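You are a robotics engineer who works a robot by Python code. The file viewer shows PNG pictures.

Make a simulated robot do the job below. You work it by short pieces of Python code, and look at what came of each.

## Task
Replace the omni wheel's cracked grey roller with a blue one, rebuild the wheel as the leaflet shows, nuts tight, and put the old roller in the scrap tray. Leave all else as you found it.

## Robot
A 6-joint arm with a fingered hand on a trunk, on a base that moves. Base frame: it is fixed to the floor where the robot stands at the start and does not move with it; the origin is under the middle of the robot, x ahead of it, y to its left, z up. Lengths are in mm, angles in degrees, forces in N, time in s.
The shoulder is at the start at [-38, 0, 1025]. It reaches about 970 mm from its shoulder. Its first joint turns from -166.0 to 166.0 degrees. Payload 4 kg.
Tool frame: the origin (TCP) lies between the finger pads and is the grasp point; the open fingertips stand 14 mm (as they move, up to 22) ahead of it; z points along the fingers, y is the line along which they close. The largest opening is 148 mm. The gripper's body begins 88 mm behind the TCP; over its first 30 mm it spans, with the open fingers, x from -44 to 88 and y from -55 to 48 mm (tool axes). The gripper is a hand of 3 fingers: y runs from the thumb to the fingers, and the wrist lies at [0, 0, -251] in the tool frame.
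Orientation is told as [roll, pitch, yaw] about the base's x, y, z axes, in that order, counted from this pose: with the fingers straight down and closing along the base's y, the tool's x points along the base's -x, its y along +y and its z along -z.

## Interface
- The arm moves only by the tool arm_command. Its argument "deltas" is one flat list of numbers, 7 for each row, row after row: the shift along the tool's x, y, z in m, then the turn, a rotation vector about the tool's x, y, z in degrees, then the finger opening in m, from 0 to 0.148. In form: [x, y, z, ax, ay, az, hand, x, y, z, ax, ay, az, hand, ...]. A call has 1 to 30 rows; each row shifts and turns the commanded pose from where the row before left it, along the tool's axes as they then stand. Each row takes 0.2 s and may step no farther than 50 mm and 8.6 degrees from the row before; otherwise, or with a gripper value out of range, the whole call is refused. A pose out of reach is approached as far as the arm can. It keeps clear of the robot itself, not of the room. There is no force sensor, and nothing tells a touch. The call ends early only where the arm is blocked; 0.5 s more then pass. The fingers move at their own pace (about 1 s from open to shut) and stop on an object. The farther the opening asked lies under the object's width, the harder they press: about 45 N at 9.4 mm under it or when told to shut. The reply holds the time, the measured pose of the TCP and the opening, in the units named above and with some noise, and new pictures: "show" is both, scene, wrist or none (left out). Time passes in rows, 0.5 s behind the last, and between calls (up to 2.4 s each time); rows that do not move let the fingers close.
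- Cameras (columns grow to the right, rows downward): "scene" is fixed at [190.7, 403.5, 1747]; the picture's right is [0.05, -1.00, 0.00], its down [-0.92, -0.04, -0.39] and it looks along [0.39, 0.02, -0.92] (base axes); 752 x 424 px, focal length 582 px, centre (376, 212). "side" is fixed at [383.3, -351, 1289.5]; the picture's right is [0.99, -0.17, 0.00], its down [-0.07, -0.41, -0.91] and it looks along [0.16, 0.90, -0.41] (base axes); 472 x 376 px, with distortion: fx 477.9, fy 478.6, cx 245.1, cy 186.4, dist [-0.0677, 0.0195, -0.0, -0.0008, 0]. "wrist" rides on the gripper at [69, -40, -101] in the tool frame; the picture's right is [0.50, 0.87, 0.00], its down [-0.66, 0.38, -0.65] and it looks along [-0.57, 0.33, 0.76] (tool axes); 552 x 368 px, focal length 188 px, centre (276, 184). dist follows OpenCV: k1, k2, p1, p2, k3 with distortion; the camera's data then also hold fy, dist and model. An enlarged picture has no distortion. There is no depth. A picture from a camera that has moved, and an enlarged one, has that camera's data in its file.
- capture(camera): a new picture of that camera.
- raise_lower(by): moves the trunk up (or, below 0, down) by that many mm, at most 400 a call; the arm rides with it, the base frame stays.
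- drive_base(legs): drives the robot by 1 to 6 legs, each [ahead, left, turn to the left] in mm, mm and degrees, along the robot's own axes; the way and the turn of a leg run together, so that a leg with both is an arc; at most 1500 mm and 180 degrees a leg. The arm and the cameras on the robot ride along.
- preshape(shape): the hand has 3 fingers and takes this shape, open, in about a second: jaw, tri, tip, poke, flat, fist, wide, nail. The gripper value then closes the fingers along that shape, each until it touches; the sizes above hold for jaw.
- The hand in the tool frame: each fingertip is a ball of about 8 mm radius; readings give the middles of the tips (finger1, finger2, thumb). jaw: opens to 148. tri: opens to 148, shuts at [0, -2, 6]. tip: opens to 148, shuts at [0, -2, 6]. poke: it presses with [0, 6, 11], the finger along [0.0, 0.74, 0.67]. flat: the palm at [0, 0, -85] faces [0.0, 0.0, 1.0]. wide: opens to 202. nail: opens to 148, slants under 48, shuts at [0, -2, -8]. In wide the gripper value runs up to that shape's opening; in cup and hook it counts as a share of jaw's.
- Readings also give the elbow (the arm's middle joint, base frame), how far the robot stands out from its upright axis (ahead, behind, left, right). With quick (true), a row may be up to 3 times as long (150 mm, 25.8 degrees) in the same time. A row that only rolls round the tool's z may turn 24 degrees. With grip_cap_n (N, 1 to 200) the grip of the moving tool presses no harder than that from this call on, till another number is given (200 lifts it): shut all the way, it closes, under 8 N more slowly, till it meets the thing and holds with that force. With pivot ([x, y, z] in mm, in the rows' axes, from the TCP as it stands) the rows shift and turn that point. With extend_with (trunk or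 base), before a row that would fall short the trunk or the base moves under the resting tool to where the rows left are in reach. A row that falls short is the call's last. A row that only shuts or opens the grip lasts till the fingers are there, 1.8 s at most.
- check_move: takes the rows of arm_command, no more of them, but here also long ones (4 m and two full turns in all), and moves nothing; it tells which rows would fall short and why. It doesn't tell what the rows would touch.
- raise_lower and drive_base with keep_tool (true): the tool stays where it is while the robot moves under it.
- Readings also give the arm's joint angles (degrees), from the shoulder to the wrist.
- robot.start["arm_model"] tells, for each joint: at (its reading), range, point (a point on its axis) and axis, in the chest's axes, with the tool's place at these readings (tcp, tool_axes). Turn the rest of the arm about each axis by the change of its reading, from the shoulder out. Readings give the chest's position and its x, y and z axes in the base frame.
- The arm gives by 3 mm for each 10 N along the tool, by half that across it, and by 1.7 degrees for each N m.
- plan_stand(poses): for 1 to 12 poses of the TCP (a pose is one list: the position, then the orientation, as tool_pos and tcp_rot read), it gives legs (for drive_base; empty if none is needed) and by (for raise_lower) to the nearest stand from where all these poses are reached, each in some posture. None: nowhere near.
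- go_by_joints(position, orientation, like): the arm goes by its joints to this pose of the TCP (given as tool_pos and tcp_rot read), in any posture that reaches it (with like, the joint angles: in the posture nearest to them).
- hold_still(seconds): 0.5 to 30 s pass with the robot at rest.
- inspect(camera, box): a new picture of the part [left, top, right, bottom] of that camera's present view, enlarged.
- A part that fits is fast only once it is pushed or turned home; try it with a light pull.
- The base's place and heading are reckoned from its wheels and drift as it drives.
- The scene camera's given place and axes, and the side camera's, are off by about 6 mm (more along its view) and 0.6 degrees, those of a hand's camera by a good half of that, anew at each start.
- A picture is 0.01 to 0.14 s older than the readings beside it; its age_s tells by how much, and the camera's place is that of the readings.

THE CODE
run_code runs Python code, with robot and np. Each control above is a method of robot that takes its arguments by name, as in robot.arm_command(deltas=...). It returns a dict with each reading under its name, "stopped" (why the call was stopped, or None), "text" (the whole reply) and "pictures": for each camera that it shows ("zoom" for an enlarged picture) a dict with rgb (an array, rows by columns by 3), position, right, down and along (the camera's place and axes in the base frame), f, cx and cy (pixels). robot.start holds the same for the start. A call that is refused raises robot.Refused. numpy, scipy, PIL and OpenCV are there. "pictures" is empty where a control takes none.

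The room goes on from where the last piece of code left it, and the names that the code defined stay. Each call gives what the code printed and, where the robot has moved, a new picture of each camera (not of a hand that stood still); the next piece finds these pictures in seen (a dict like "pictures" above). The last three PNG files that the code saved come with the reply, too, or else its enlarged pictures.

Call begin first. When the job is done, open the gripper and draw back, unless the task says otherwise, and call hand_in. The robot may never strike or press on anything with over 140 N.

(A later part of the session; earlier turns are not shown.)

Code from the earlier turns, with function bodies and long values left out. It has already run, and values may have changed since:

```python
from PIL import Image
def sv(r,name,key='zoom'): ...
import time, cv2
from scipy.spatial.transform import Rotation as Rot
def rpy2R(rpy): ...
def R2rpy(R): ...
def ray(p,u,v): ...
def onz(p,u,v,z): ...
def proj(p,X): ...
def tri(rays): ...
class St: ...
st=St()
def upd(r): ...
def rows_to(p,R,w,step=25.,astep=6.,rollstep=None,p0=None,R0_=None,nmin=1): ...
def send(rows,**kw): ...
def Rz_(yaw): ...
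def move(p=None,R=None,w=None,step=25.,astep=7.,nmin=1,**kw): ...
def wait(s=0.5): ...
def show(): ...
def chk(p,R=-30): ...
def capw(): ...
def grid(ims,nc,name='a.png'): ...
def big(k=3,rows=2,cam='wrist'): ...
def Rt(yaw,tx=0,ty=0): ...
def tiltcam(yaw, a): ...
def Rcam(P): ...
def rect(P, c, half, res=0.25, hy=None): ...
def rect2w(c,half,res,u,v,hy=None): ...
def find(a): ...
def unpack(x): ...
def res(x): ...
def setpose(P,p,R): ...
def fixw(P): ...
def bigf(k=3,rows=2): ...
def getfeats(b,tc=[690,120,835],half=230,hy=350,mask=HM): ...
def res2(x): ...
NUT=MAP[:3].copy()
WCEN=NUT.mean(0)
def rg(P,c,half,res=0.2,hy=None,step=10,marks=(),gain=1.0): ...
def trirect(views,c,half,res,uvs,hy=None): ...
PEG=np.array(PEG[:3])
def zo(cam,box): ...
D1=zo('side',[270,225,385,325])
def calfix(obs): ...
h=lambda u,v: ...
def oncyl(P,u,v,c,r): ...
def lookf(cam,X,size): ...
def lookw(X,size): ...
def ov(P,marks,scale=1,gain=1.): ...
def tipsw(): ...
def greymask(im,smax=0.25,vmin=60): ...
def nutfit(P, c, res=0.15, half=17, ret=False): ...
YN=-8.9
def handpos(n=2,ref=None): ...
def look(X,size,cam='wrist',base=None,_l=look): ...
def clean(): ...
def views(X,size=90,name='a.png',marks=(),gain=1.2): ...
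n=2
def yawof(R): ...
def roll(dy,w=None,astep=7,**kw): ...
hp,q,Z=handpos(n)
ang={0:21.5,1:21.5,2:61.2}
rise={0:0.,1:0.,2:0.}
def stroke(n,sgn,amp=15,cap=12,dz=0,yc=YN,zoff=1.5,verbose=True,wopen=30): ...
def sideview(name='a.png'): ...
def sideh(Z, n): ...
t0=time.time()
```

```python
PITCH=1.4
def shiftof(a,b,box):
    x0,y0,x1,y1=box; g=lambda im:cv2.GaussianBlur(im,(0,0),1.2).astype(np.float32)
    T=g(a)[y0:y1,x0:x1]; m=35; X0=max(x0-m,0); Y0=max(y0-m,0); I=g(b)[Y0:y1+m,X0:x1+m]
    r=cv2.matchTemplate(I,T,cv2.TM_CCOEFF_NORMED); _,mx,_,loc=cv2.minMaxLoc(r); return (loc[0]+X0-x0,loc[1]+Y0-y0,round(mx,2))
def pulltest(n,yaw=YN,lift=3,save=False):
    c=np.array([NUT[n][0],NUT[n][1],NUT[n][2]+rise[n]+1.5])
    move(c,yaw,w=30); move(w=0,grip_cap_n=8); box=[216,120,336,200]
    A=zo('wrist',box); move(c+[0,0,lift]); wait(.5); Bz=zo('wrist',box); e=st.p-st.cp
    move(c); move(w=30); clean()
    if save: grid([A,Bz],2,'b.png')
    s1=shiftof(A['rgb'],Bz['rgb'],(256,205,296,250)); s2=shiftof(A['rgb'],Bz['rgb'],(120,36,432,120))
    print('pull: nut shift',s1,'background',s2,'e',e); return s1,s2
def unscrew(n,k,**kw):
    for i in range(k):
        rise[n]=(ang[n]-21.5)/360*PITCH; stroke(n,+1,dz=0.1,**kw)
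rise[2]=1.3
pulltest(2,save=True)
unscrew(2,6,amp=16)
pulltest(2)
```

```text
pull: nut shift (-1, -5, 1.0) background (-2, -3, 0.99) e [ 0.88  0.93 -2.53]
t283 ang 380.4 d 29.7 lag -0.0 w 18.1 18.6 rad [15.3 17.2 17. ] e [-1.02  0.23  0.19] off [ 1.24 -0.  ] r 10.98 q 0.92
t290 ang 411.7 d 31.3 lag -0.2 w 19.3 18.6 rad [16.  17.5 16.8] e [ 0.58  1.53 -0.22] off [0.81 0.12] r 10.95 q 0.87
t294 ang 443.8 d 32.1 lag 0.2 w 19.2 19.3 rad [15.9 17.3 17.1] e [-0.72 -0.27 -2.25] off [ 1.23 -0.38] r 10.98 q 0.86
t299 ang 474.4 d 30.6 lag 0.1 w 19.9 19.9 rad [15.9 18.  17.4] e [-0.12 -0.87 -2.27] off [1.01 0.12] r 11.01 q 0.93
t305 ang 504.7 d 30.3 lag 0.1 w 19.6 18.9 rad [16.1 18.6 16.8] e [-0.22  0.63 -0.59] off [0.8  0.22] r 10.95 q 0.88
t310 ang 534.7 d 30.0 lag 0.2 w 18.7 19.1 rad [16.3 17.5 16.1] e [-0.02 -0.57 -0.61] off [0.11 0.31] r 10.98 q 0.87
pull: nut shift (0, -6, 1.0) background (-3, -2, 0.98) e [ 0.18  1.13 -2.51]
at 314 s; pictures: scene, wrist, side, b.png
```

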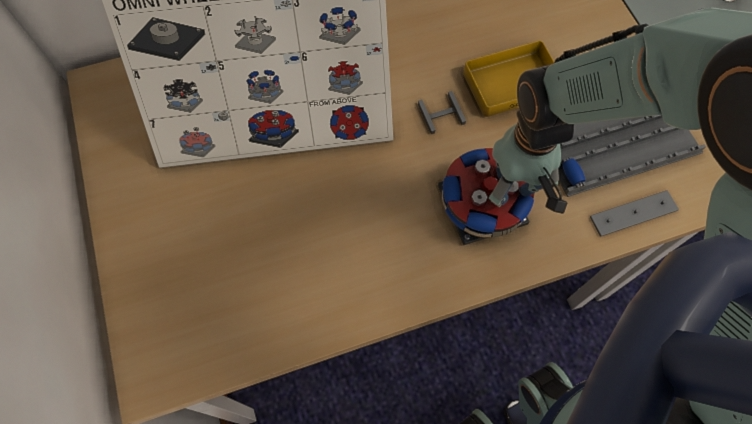

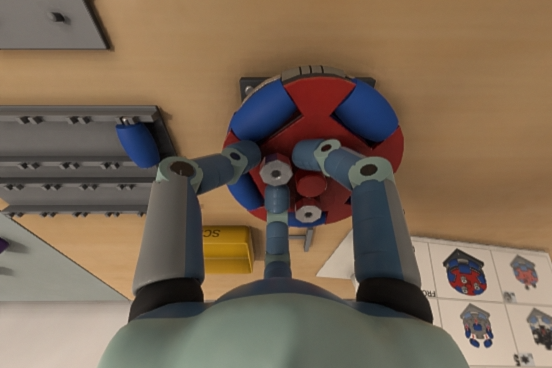

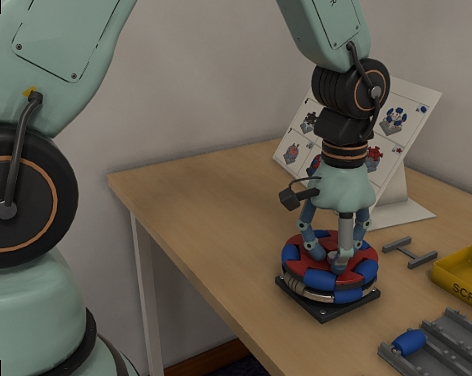

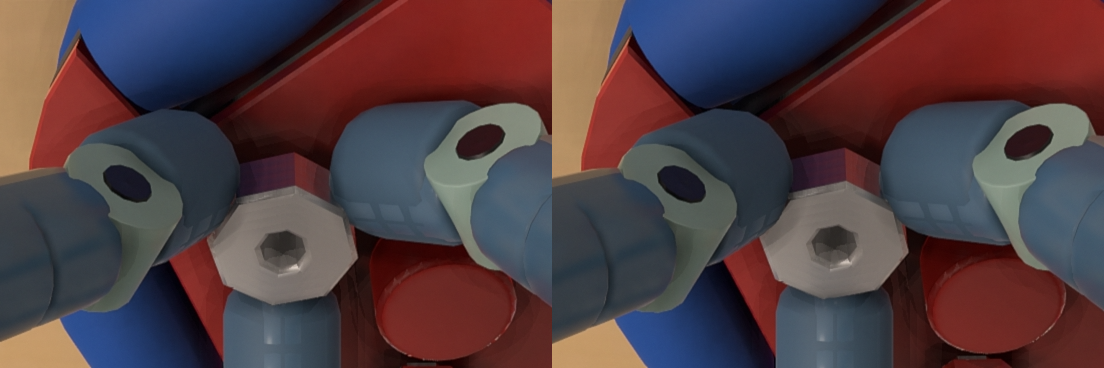

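```python
def isfree(s): return s[0][1]-s[1][1]>=3
for k in range(4):
    unscrew(2,4,amp=16); s=pulltest(2,save=True)
    if isfree(s): print('FREE'); break
```

```text
t319 ang 565.4 d 30.7 lag 0.2 w 21.0 20.8 rad [16.4 17.1 16.9] e [ 1.78 -0.87 -2.22] off [ 0.93 -1.06] r 10.91 q 0.96
t324 ang 593.7 d 28.3 lag 0.3 w 20.9 20.8 rad [16.7 17.1 17.2] e [-1.32 -0.47 -1.64] off [ 1.37 -0.1 ] r 10.96 q 0.87
t328 ang 624.2 d 30.6 lag 0.3 w 16.6 16.8 rad [15.7 17.5 15.3] e [ 0.88  0.33 -0.65] off [1.3  0.32] r 10.97 q 0.85
t333 ang 656.8 d 32.6 lag 0.3 w 17.6 16.6 rad [16.3 18.6 16.5] e [ 0.78 -0.27 -1.67] off [1.37 0.51] r 11.02 q 0.96
pull: nut shift (4, -1, 1.0) background (0, 1, 1.0) e [ 0.78  0.93 -1.87]
t343 ang 686.4 d 29.6 lag 0.1 w 20.0 19.0 rad [16.1 17.4 17.4] e [ 0.68  0.03 -0.9 ] off [0.73 0.  ] r 10.96 q 0.88
t348 ang 716.2 d 29.8 lag 0.2 w 20.2 19.8 rad [16.  17.9 17.2] e [-0.52 -0.27 -2.41] off [ 0.43 -0.39] r 10.93 q 0.86
t353 ang 748.1 d 31.9 lag 0.4 w 20.7 20.3 rad [16.3 17.7 18.2] e [-0.52  0.03 -2.63] off [-0.52 -1.13] r 10.82 q 0.96
t358 ang 775.8 d 27.7 lag 0.2 w 19.2 19.4 rad [16. 18. 17.] e [-0.82 -1.07 -0.85] off [ 0.74 -0.26] r 10.85 q 0.84
pull: nut shift (4, -1, 1.0) background (1, 1, 0.99) e [-0.02  0.13 -3.15]
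t366 ang 805.6 d 29.7 lag 0.1 w 16.6 16.7 rad [17.1 17.3 15.3] e [ 0.28 -0.17 -2.06] off [ 0.98 -0.59] r 10.91 q 0.85
t371 ang 837.9 d 32.4 lag 0.3 w 18.9 18.1 rad [16.2 17.1 17.3] e [ 0.68 -1.17 -2.48] off [ 0.48 -1.  ] r 10.89 q 0.96
t376 ang 867.3 d 29.3 lag 0.3 w 21.2 19.9 rad [16.1 16.7 16.7] e [ 0.98  1.33 -2.  ] off [ 0.64 -0.25] r 10.92 q 0.91
t380 ang 899.8 d 32.6 lag 0.5 w 19.6 20.1 rad [16.8 17.9 17.6] e [ 0.18  0.33 -1.02] off [ 1.22 -0.07] r 11.01 q 0.83
pull: nut shift (4, -6, 1.0) background (-2, 0, 0.97) e [ 0.88 -0.77 -4.12]
t389 ang 930.4 d 30.6 lag 0.1 w 19.5 18.0 rad [15.7 16.9 18.6] e [ 0.08  0.53 -2.14] off [0.51 0.09] r 10.99 q 0.95
t394 ang 958.8 d 28.4 lag 0.2 w 20.1 19.0 rad [16.9 18.5 17. ] e [-0.32  0.73 -2.26] off [ 0.69 -0.36] r 10.97 q 0.83
t398 ang 987.7 d 29.0 lag 0.2 w 17.1 16.5 rad [16.4 17.9 16.2] e [ 0.48  0.53 -2.87] off [ 0.93 -0.11] r 10.95 q 0.84
t403 ang 1019.4 d 31.7 lag 0.1 w 19.1 18.9 rad [15.6 18.3 16.7] e [-0.12  0.73 -2.29] off [1.04 0.96] r 11.04 q 0.95
pull: nut shift (1, -2, 1.0) background (0, -1, 1.0) e [ 0.28 -0.37 -3.49]
at 408 s; pictures: scene, wrist, side, b.png
```

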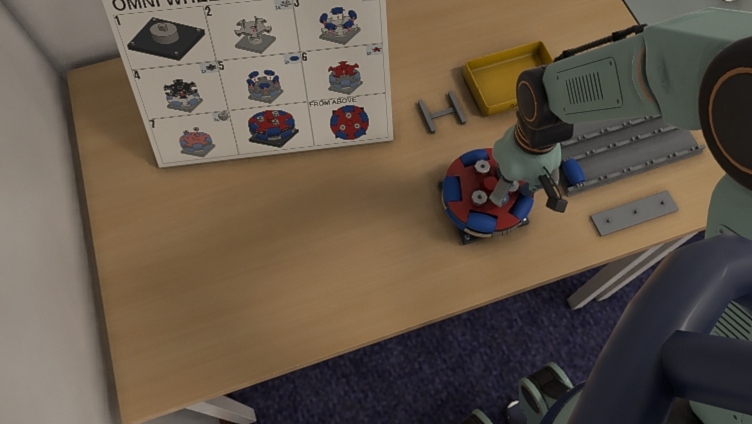

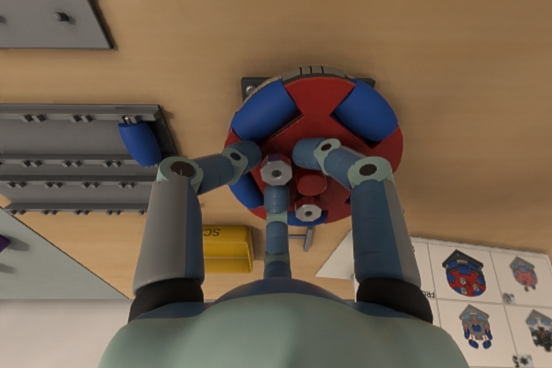

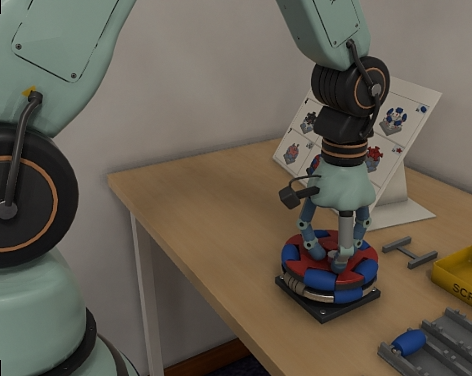

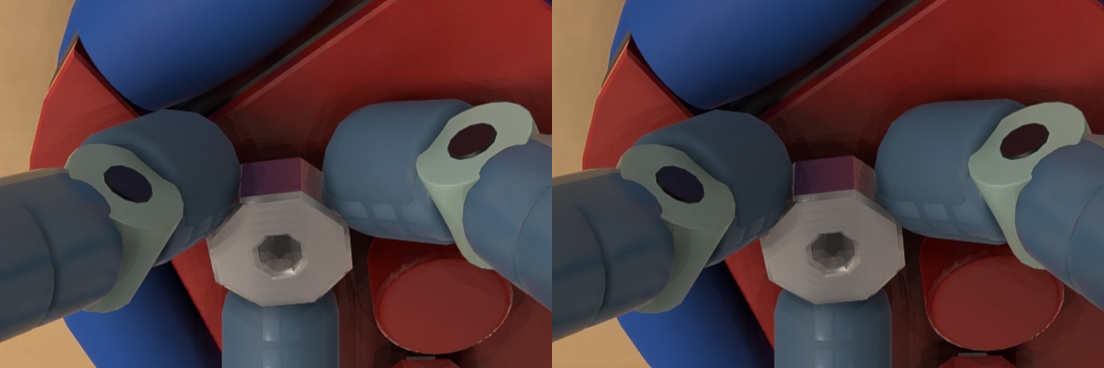

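```python
show(); move(st.cp+[0,0,80]); wait(.5); show(); print(rise); Z=sideview()
Zw=lookw(NUT[2],50); Image.fromarray(ov(Zw,[],2,1.3)).save('b.png')
```

```text
t 407.5 p [611.9 206.6 909. ] rpy [-0.3, -0.2, -8.5] err [ 0.18  0.93 -1.29] [-0.33 -0.15  0.4 ] w 29.3 j [12.6, 19.3, 0.0, 122.8, 2.8, 30.2, -62.7]
t 409.3 p [613.2 206.9 987.6] rpy [-0.3, -0.2, -8.5] err [ 1.48  1.23 -2.69] [-0.33 -0.15  0.4 ] w 30.3 j [12.9, 10.0, 0.0, 119.9, 2.2, 42.4, -62.2]
{0: 0.0, 1: 0.0, 2: np.float64(3.757621805938955)}
at 409 s; pictures: scene, wrist, side, a.png, b.png
```

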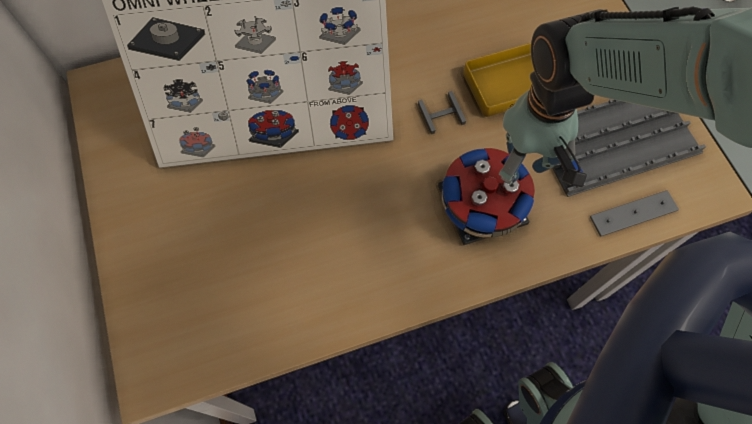

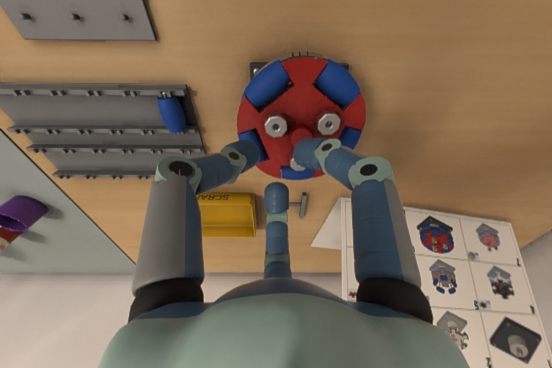

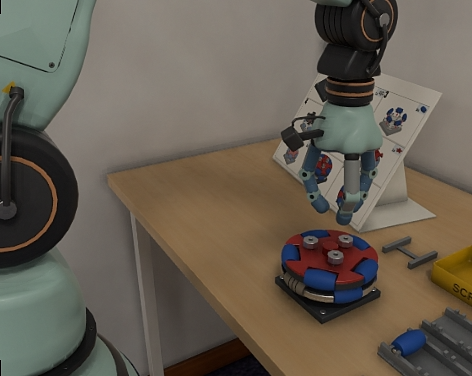

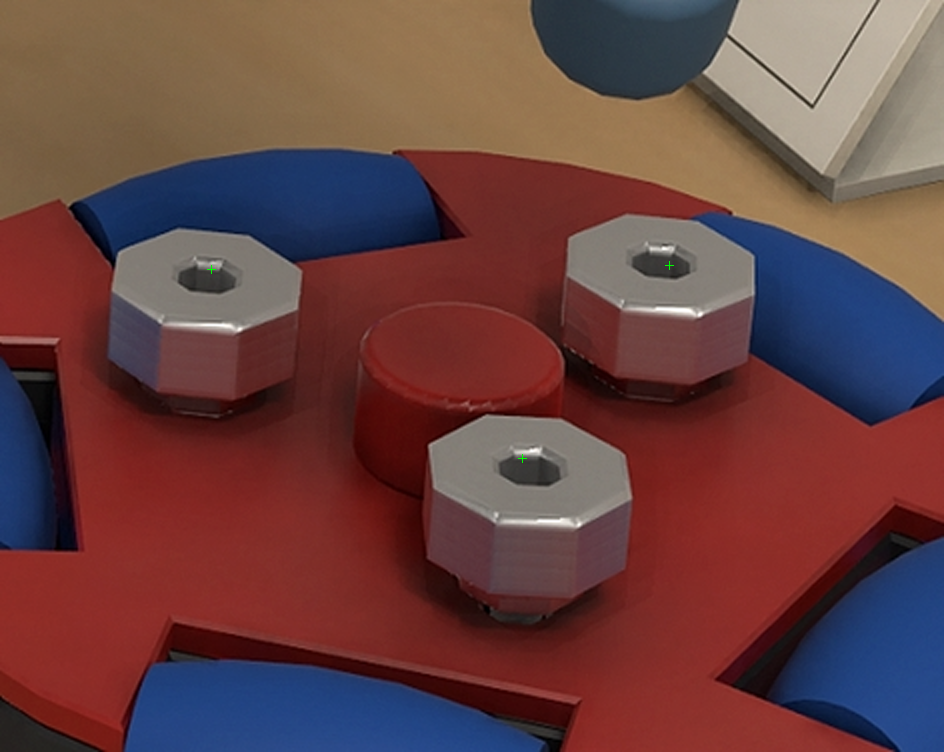

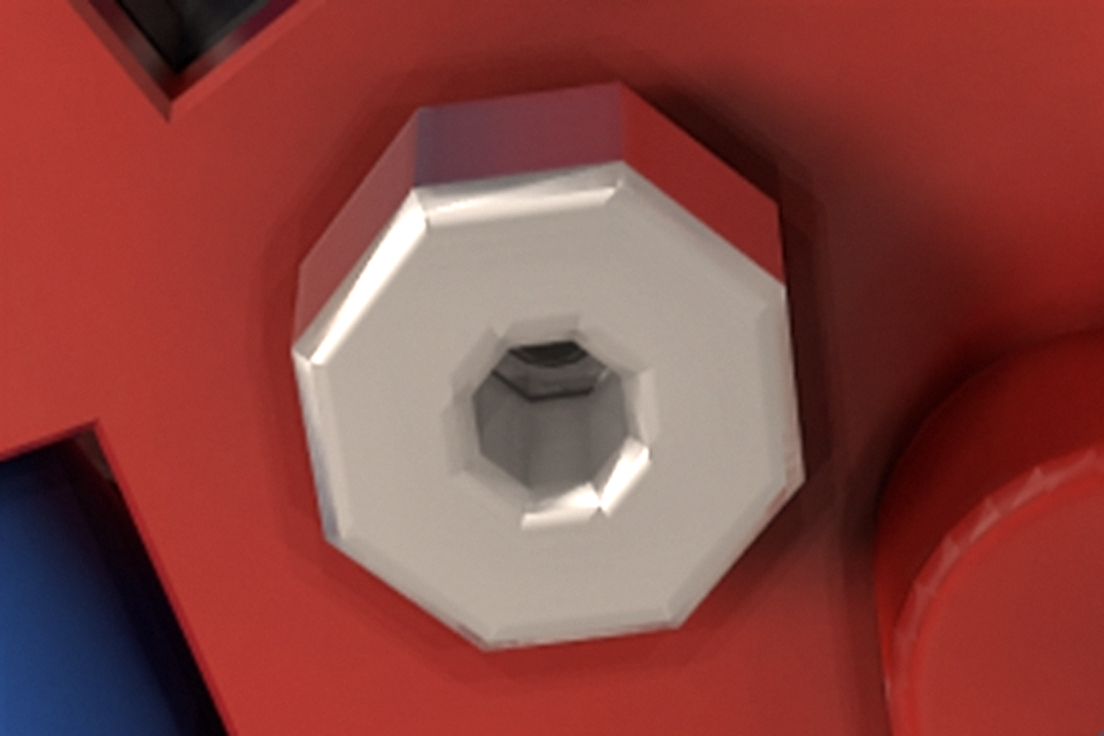

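```python
def sync(g=0.35,gr=0.3):
    st.cp=st.cp+g*(st.p-st.cp); st.cR=Rot.from_rotvec(gr*Rot.from_matrix(st.R@st.cR.T).as_rotvec()).as_matrix()@st.cR
sync(0.7,0.6)
def survey_nuts(which=(0,1,2),yaw=YN,z=960):
    move([WCEN[0],WCEN[1],z],yaw,w=110); wait(.7); sync(); Z=lookw(WCEN,130); out={}
    for k in which:
        q=nutfit(Z,NUT[k]+[0,0,rise[k]]); out[k]=q; print(k,q['c']-NUT[k],'r %.2f a %.1f q %.2f'%(q['r'],q['a'],q['q']))
    return Z,out
PITCH=1.1; rise[2]=3.0
Z,out=survey_nuts()
def stroke(n,sgn,amp=16,cap=12,dz=0,yc=YN,zoff=1.0,verbose=True,wopen=30):
    c=np.array([NUT[n][0],NUT[n][1],NUT[n][2]+rise[n]+zoff])
    move(c,yc-sgn*amp,w=wopen,astep=8); sync(0.25,0.2)
    move(w=0,grip_cap_n=cap); w0=st.w
    move(st.cp+[0,0,dz],Rot.from_rotvec([0,0,2*sgn*amp],degrees=True).as_matrix()@st.cR,astep=8.1); lag=Rot.from_matrix(st.R@st.cR.T).as_rotvec(degrees=True)[2]; tips=st.tips.copy(); e=st.p-st.cp; w1=st.w
    move(w=wopen)
    ref=NUT[n]+[0,0,rise[n]]; Z=lookw(ref,70); q=nutfit(Z,ref); sync(0.15,0.1)
    if q is None: print('no nut seen'); return None
    exp=ang[n]+sgn*2*amp*0.6; a=q['a']+45*np.round((exp-q['a'])/45); d=a-ang[n]; ang[n]=a
    if verbose: print('t%.0f ang %.1f d %.1f lag %.1f w %.1f %.1f rad'%(st.r['time'],a,d,lag,w0,w1),np.linalg.norm(tips[:,:2],axis=1).round(1),'e',e,'off',(q['c']-ref)[:2],'r %.2f q %.2f'%(q['r'],q['q']))
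    return d
move([NUT[2][0],NUT[2][1],935],YN,w=30); wait(1)
pulltest(2,lift=5,save=True)
```

```text
0 [-0.36 -0.11  0.  ] r 10.93 a 23.5 q 0.97
1 [0.   1.63 0.  ] r 11.07 a 23.2 q 0.96
2 [1.21 0.53 3.  ] r 10.86 a 28.8 q 0.99
pull: nut shift (5, -3, 1.0) background (2, 0, 0.98) e [-0.72  0.83 -1.23]
at 418 s; pictures: scene, wrist, side, b.png
```

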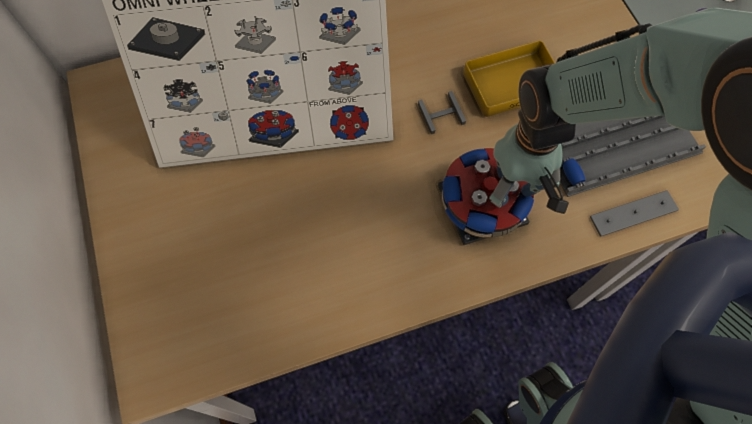

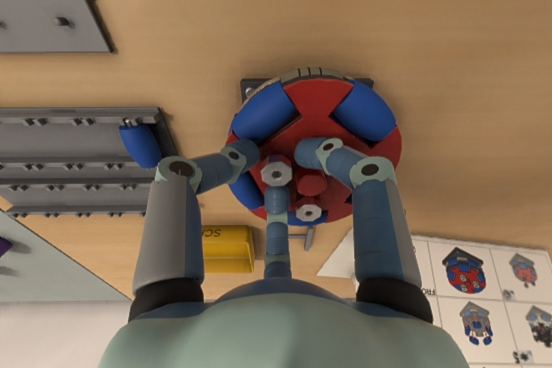

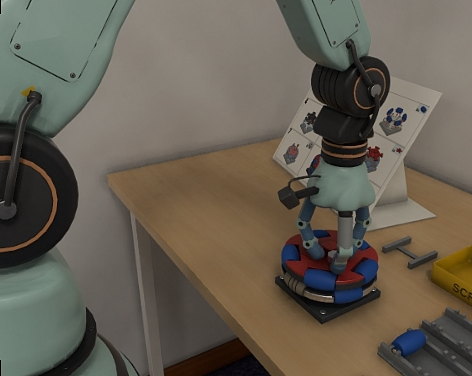

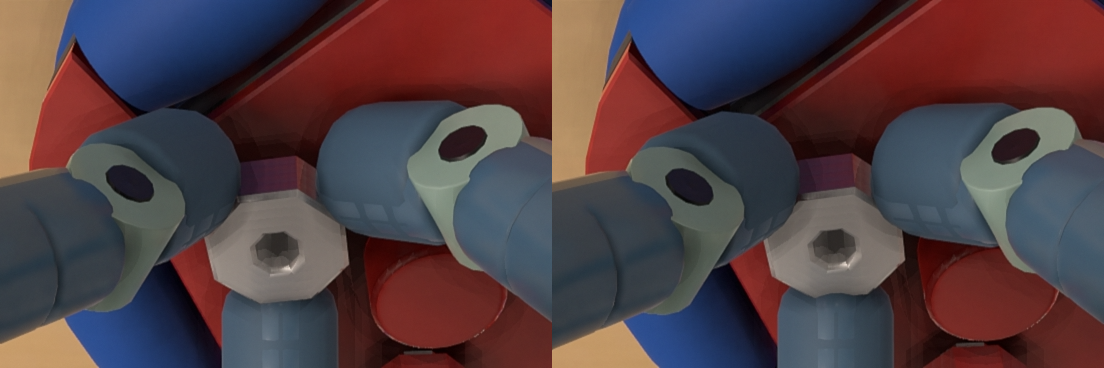

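```python
NUT0=NUT.copy()
def setwheel(a):
    global NUT; NUT=WCEN+(NUT0-WCEN)@Rot.from_rotvec([0,0,a],degrees=True).as_matrix().T; st.wa=a
setwheel(1.8)
Z,out=survey_nuts()
move([WCEN[0],WCEN[1],1010]); wait(.3)
Dn=zo('side',[270,225,385,325]); clean()
print(shiftof(D1['rgb'],Dn['rgb'],(140,240,250,290)),shiftof(D1['rgb'],Dn['rgb'],(140,38,200,90)),shiftof(D1['rgb'],Dn['rgb'],(275,38,335,90)),shiftof(D1['rgb'],Dn['rgb'],(190,300,250,335)))
grid([D1,Dn],2,'a.png')
move([NUT[2][0],NUT[2][1],935],YN,w=30); wait(1); sync()
def unscrew(n,k,**kw):
    for i in range(k):
        rise[n]=(ang[n]-23.3)/360*PITCH; stroke(n,+1,dz=0.1,**kw)
unscrew(2,10,amp=18)
move(st.cp+[0,0,80]); wait(.5); sync(); Z=sideview('b.png')
```

```text
0 [-0.58  0.54  0.  ] r 10.93 a 23.6 q 0.96
1 [-0.43  0.7   0.  ] r 11.06 a 23.3 q 0.98
2 [-0.47  0.58  3.  ] r 10.86 a 26.3 q 0.98
Traceback (most recent call last):
  File "code40", line 7, in <module>
    move([WCEN[0],WCEN[1],1010]); wait(.3)
                                  ~~~~^^^^
  File "code7", line 25, in wait
    def wait(s=0.5): return upd(robot.hold_still(seconds=s))
                                ~~~~~~~~~~~~~~~~^^^^^^^^^^^
Refused: 0.3 is not a number from 0.5 to 30
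at 420 s; pictures: scene, wrist, side, 748_zoom.png
```

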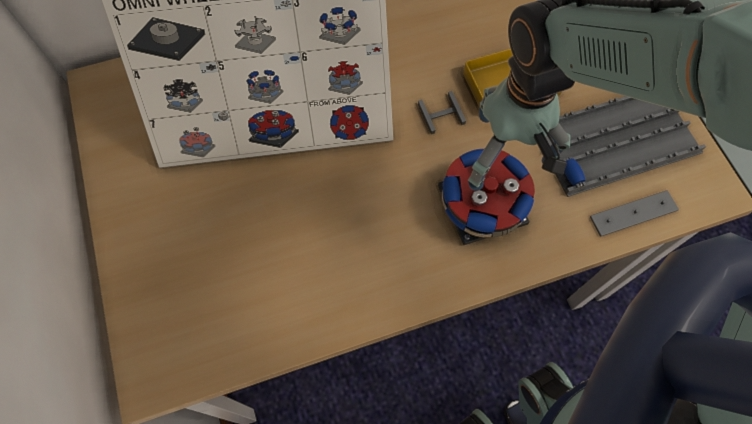

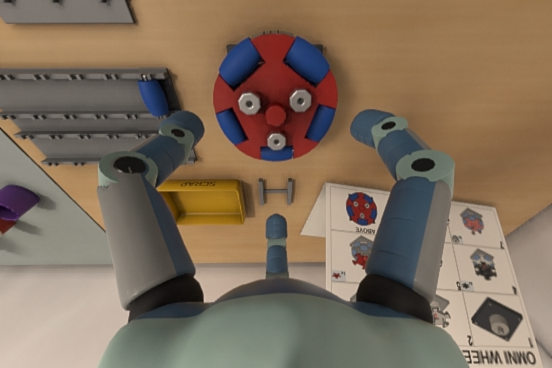

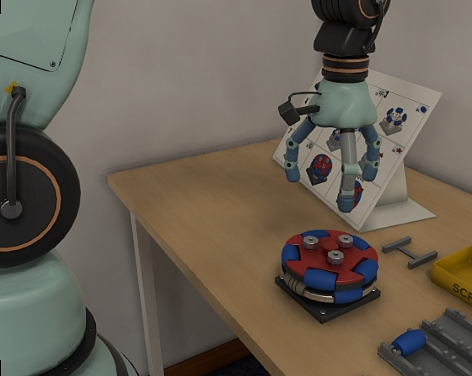

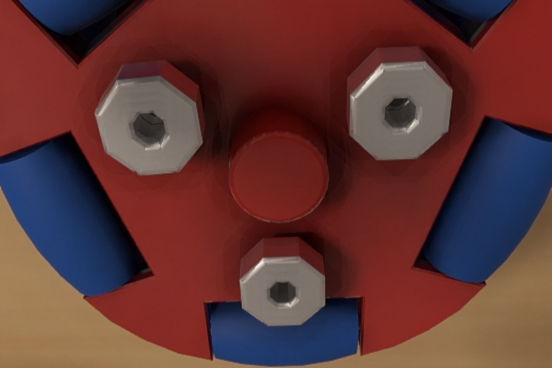

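```python
def up(z):
    if st.cp[2]<z: move([st.cp[0],st.cp[1],z])
def survey_nuts(which=(0,1,2),yaw=YN,z=960):
    up(940); move([WCEN[0],WCEN[1],z],yaw,w=110); wait(.7); sync(); Z=lookw(WCEN,130); out={}
    for k in which:
        q=nutfit(Z,NUT[k]+[0,0,rise[k]]); out[k]=q; print(k,q['c']-NUT[k],'r %.2f a %.1f q %.2f'%(q['r'],q['a'],q['q']))
    return Z,out
Dn=zo('side',[270,225,385,325]); clean()
print(shiftof(D1['rgb'],Dn['rgb'],(140,240,250,290)),shiftof(D1['rgb'],Dn['rgb'],(140,38,200,90)),shiftof(D1['rgb'],Dn['rgb'],(275,38,335,90)),shiftof(D1['rgb'],Dn['rgb'],(190,300,250,335)))
grid([D1,Dn],2,'a.png')
move([NUT[2][0],NUT[2][1],945],YN,w=30); wait(1.5); sync()
def unscrew(n,k,**kw):
    for i in range(k):
        rise[n]=(ang[n]-23.3)/360*PITCH; stroke(n,+1,dz=0.1,**kw)
move([NUT[2][0],NUT[2][1],920],YN-18)
unscrew(2,10,amp=18)
move(st.cp+[0,0,80]); wait(.5); sync(); Z=sideview('b.png')
```

```text
(2, 0, 0.99) (-1, 1, 0.98) (-1, -1, 0.99) (0, 0, 1.0)
t428 ang 1049.9 d 30.4 lag -0.0 w 18.8 19.2 rad [17.  18.5 16.2] e [-0.81  0.45 -0.2 ] off [0.01 0.77] r 10.97 q 0.94
t433 ang 1083.7 d 33.9 lag 0.1 w 19.0 19.0 rad [17.9 16.7 16.5] e [ 0.72  0.15 -0.2 ] off [0.16 0.85] r 10.97 q 0.87
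t438 ang 1118.6 d 34.8 lag -0.1 w 19.3 19.4 rad [16.5 17.1 16.6] e [ 0.44  0.18 -0.43] off [0.53 0.94] r 11.02 q 0.89
t445 ang 1150.0 d 31.4 lag -0.1 w 19.8 19.6 rad [17.5 17.  16.5] e [-0.03 -0.17  0.04] off [-0.22  0.89] r 11.01 q 0.96
t451 ang 1184.9 d 34.9 lag 0.1 w 20.5 19.7 rad [18.  16.4 16.5] e [ 0.92 -0.32 -0.5 ] off [-0.78  0.71] r 10.99 q 0.88
t456 ang 1219.4 d 34.5 lag 0.2 w 18.2 17.7 rad [19.3 16.3 16.2] e [ 0.04  0.4  -0.58] off [-0.45  0.26] r 10.90 q 0.87
t461 ang 1254.4 d 35.0 lag -0.1 w 18.6 19.0 rad [17.2 16.  15.7] e [-0.13 -0.32 -1.26] off [0.3  0.63] r 10.99 q 0.89
t466 ang 1286.5 d 32.1 lag 0.1 w 17.6 17.5 rad [15.7 16.6 15.9] e [-1.08 -0.67 -1.29] off [-0.57  0.17] r 10.96 q 0.96
t472 ang 1321.2 d 34.8 lag 0.1 w 18.8 18.5 rad [17.  16.9 15.7] e [-0.91  0.1  -1.64] off [-0.52  0.4 ] r 10.93 q 0.91
t477 ang 1357.4 d 36.1 lag -0.0 w 18.7 19.8 rad [17.2 17.  16.3] e [ 0.67  0.45 -0.85] off [-0.72  0.68] r 10.98 q 0.87
at 479 s; pictures: scene, wrist, side, a.png, b.png
```

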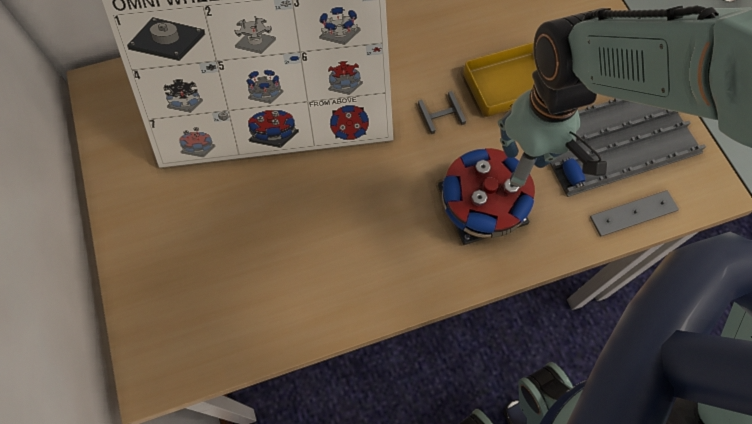

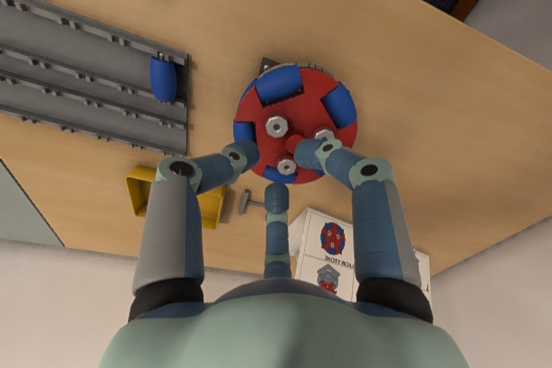

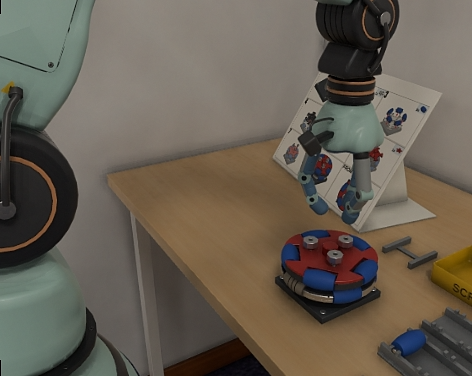

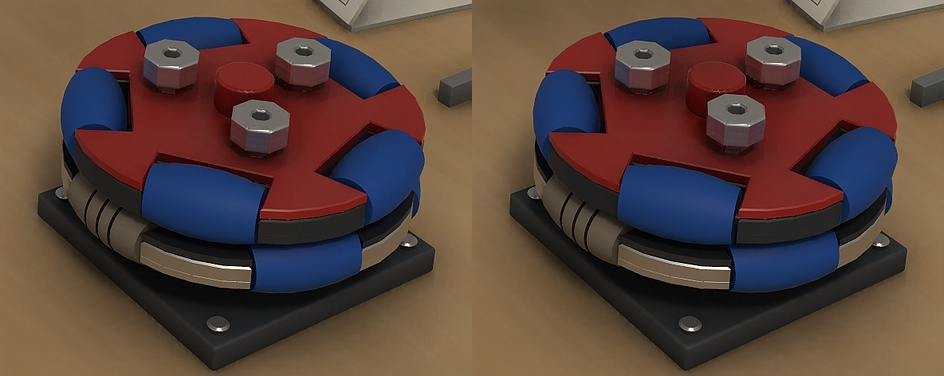

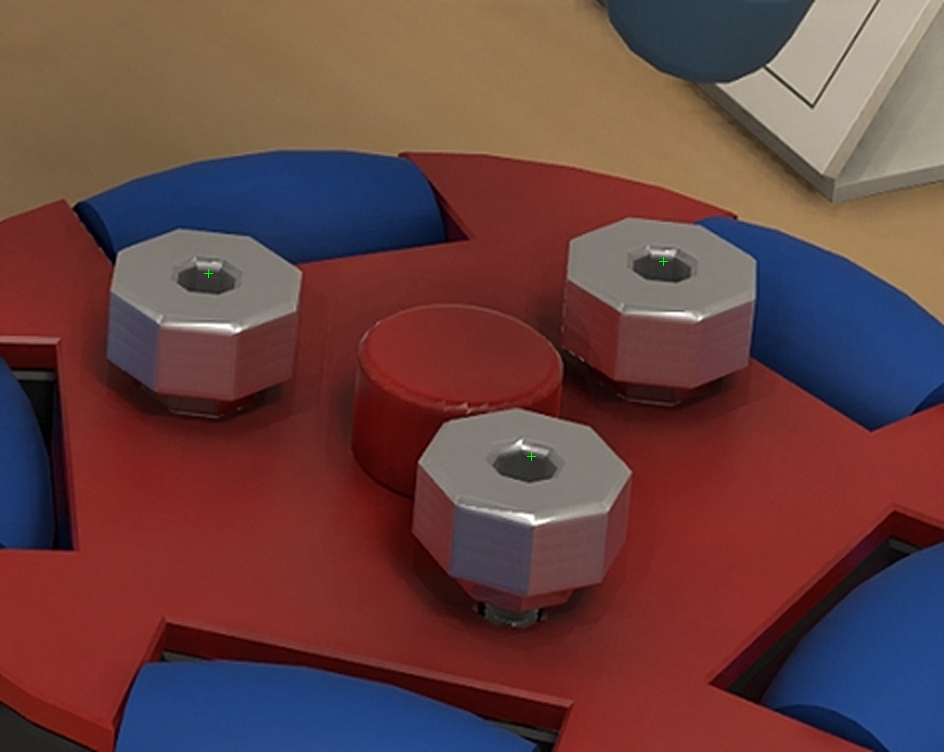

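```python
PITCH=1.0; setwheel(0.7)
move([NUT[2][0],NUT[2][1],925],YN); rise[2]=3.8
s=pulltest(2,save=True)
for k in range(4):
    if isfree(s): print('FREE'); break
    unscrew(2,4,amp=18); s=pulltest(2,save=True)
move(st.cp+[0,0,80]); wait(.5); sync(); Z=sideview('a.png')
```

```text
pull: nut shift (2, -3, 1.0) background (0, -1, 0.98) e [-0.1  -0.71 -1.43]
t488 ang 1390.9 d 33.6 lag -0.1 w 18.2 18.0 rad [16.6 17.  16.8] e [ 0.82  0.27 -1.12] off [0.51 0.53] r 10.98 q 0.87
t493 ang 1424.4 d 33.4 lag 0.0 w 18.3 19.2 rad [16.4 16.3 17.1] e [ 0.12 -0.26 -0.64] off [0.16 0.11] r 11.04 q 0.95
t498 ang 1458.7 d 34.4 lag 0.2 w 18.9 18.9 rad [16.4 17.5 16.9] e [-0.2   0.14 -1.64] off [-0.4   0.56] r 10.95 q 0.94
t503 ang 1494.9 d 36.2 lag -0.0 w 18.5 20.7 rad [16.9 16.7 17.6] e [ 0.15 -0.03  0.54] off [ 0.2  -0.02] r 11.01 q 0.86
pull: nut shift (0, 0, 1.0) background (1, -6, 0.95) e [-0.8  -1.21 -0.61]
FREE
at 510 s; pictures: scene, wrist, side, b.png, a.png
```

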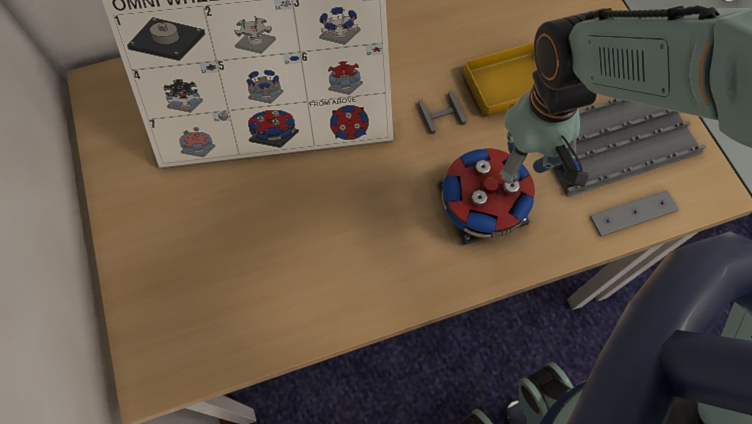

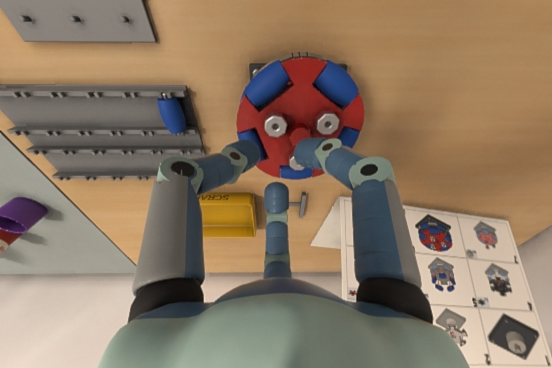

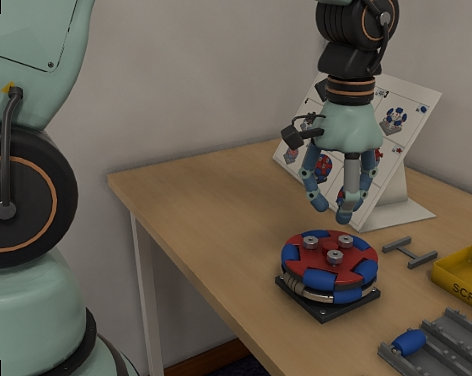

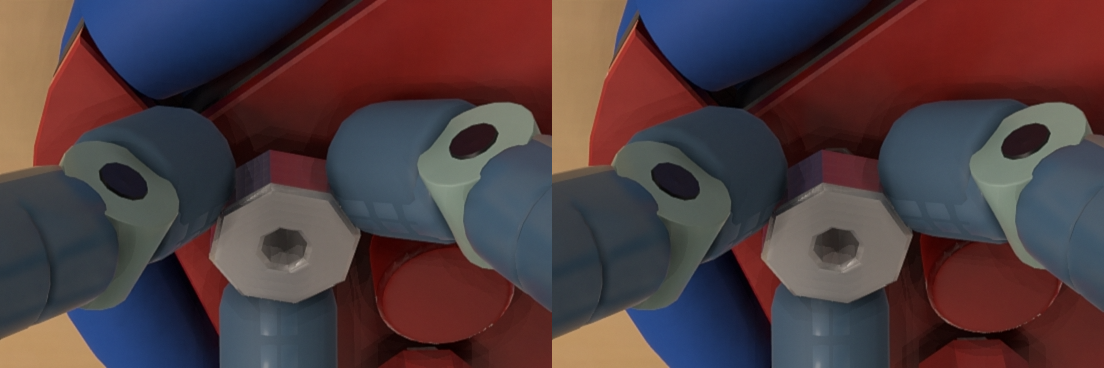

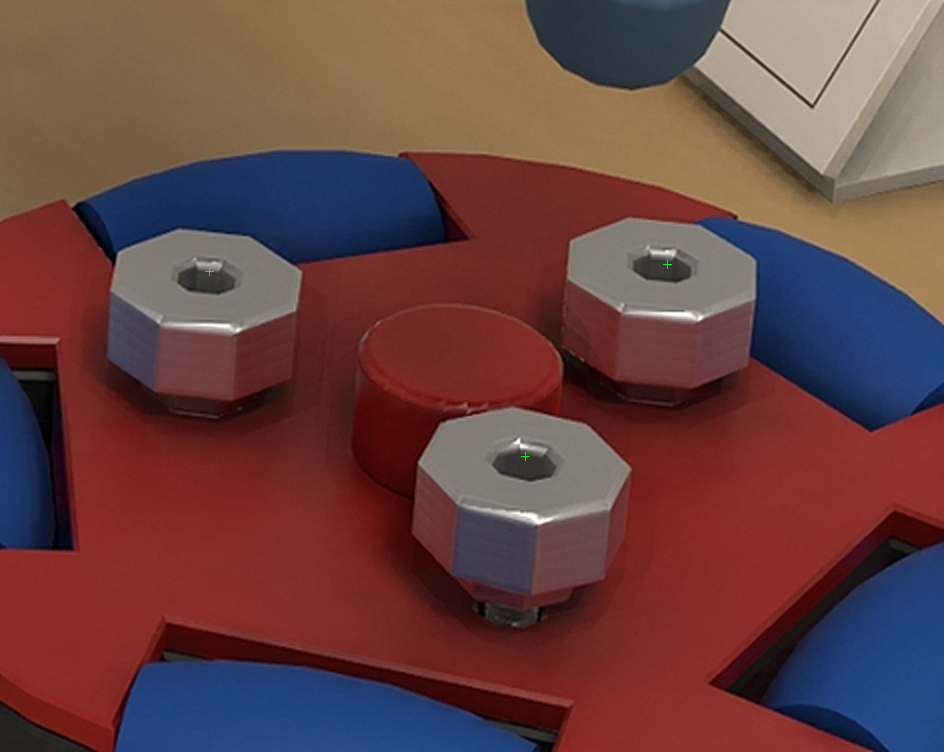

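```python
def nut_in_hand(zt=1.0):
    ref=st.p+st.R@[0,0,zt]; Z=lookw(ref,60); ref=Z['hp']+Z['hR']@[0,0,zt]; q=nutfit(Z,ref,ret=True)
    loc=Z['hR'].T@(q['c']-Z['hp']); print('nut in hand',loc,'r %.2f q %.2f'%(q['r'],q['q'])); return loc,q,Z
rise[2]=4.0
n=2; c=NUT[n]+[0,0,rise[n]+1]
move(c+[0,0,15],YN); sync(); move(c,step=5); sync(.3); hp,q,Z=handpos(n,NUT[n]+[0,0,4]); print(hp-st.cp,q)
move(w=0,grip_cap_n=10); wait(.5); show(); print(st.tips.ravel()); loc,q,Z=nut_in_hand()
move(st.cp+[0,0,12],step=2); move(st.cp+[0,0,30]); loc,q,Z=nut_in_hand()
Zs=lookf('side',NUT[2],70); Image.fromarray(ov(Zs,[],2,1.2)).save('a.png')
move([PEG[0][0],PEG[0][1],950]); move([PEG[0][0],PEG[0][1],872]); wait(.5); sync(); show()
loc,q,Z=nut_in_hand()
Zp=lookw(PEG[0],70); grid([q['im'],rg(Zp,PEG[0],15,0.08,step=5,marks=[PEG[0]]),Zp],3,'b.png')
```

```text
[ 0.05 -0.08 -0.93] {'c': array([611.94, 205.53, 909.03]), 'r': np.float64(11.02846196008018), 'a': np.float64(9.116646402482086), 'q': np.float64(0.9147465437788018)}
t 513.6 p [612.  205.8 908.7] rpy [0.2, 0.0, -8.5] err [-0.07  0.13 -0.87] [ 0.12 -0.02  0.23] w 19.5 j [13.0, 19.4, 0.0, 122.7, 3.8, 30.3, -63.9]
[ 14.8   7.7   6.3 -15.3   8.1   5.4   0.6 -16.6   5.5]
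nut in hand [-1.36  1.71  1.  ] r 11.30 q 0.68
nut in hand [-1.14  1.89  1.  ] r 11.31 q 0.62
t 519.7 p [590.7  28.  871.8] rpy [-0.1, 0.0, -8.7] err [-0.03  1.27 -0.13] [-0.13  0.02  0.02] w 19.5 j [38.7, 21.9, 0.0, 132.2, 13.7, 20.4, -98.9]
nut in hand [-1.16  2.06  0.99] r 11.17 q 0.41
at 520 s; pictures: scene, wrist, side, a.png, b.png
```

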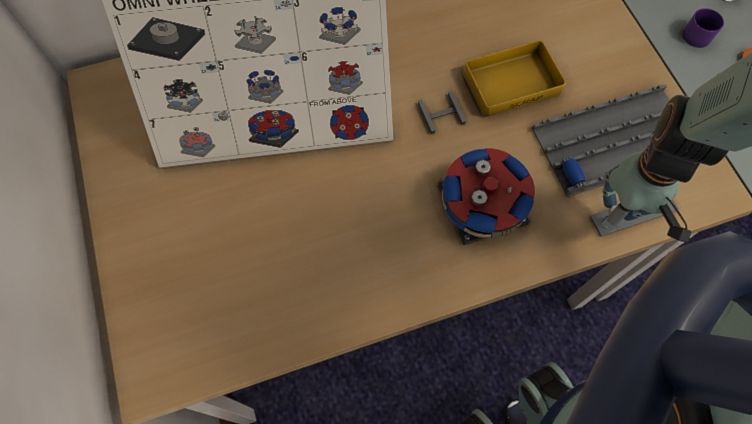

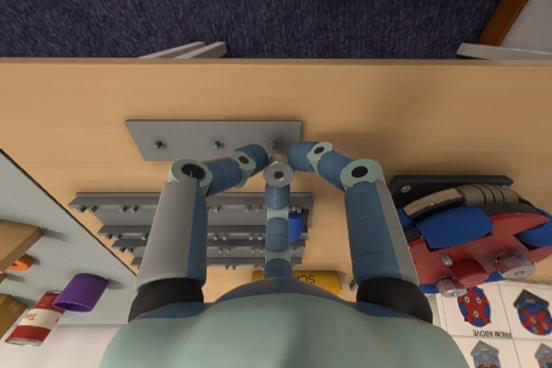

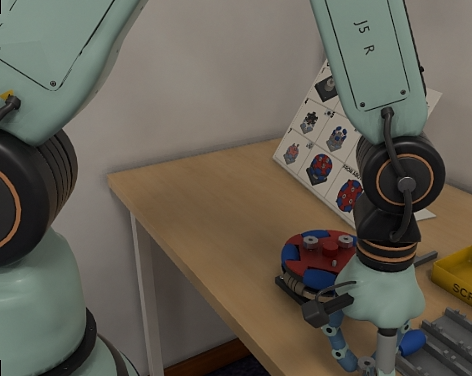

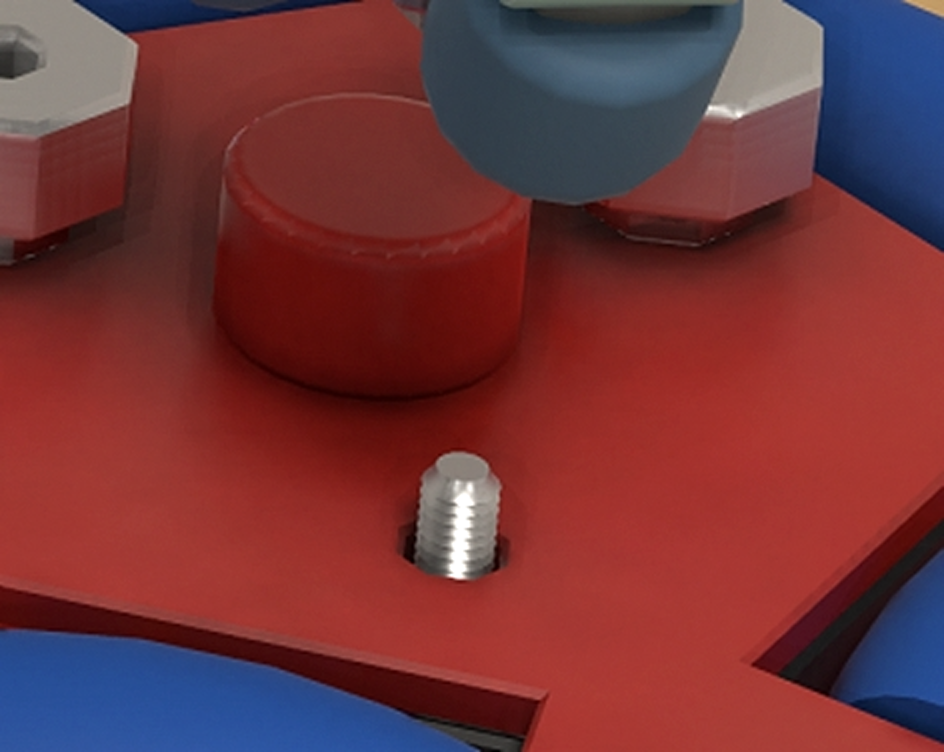

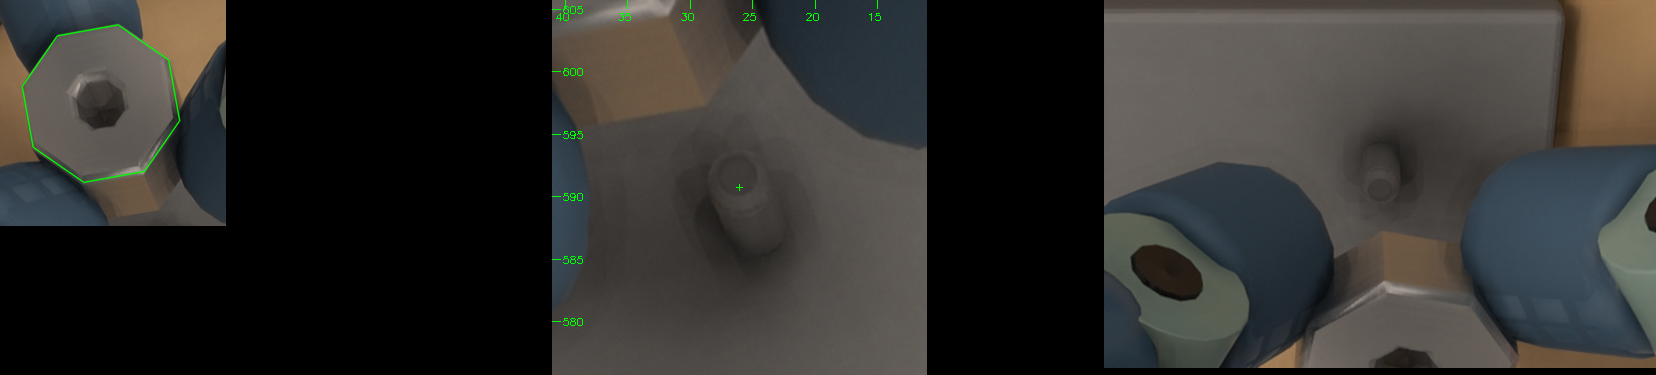

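```python
inh=np.array([-0.35,1.4,0]); tgt=np.array([591.4,25.8,0])-Zp['hR']@inh-(Zp['hp']-st.cp); print(tgt)
move([tgt[0],tgt[1],853],step=10); wait(.5); show()
box=[216,120,336,200]; A=zo('wrist',box)
for z in [848,844,841]:
    move([tgt[0],tgt[1],z],step=2); Bz=zo('wrist',box); show(); print(shiftof(A['rgb'],Bz['rgb'],(256,205,296,250)))
grid([A,Bz],2); clean()
```

```text
[591.29  24.13   0.26]
t 521.1 p [591.6  24.3 853.1] rpy [-0.1, 0.0, -8.7] err [0.31 0.17 0.1 ] [-0.13  0.02  0.02] w 19.3 j [39.0, 25.0, 0.0, 131.7, 15.8, 17.8, -101.4]
t 521.9 p [591.9  24.  846.9] rpy [-0.1, 0.0, -8.7] err [ 0.61 -0.13 -1.1 ] [-0.13  0.02  0.02] w 19.3 j [38.9, 25.9, 0.0, 131.7, 16.5, 17.0, -102.1]
(0, 0, 1.0)
t 522.6 p [591.5  25.2 844.8] rpy [-0.1, 0.0, -8.7] err [0.21 1.07 0.8 ] [-0.13  0.02  0.02] w 19.0 j [38.8, 26.4, 0.0, 131.5, 16.9, 16.7, -102.3]
(-1, 3, 1.0)
t 523.1 p [591.4  24.2 840.7] rpy [-0.1, 0.1, -8.7] err [ 0.11  0.07 -0.3 ] [-0.11  0.12  0.02] w 19.0 j [38.7, 27.1, 0.0, 131.6, 17.5, 16.1, -103.0]
(0, 2, 1.0)
at 523 s; pictures: scene, wrist, side, a.png
```

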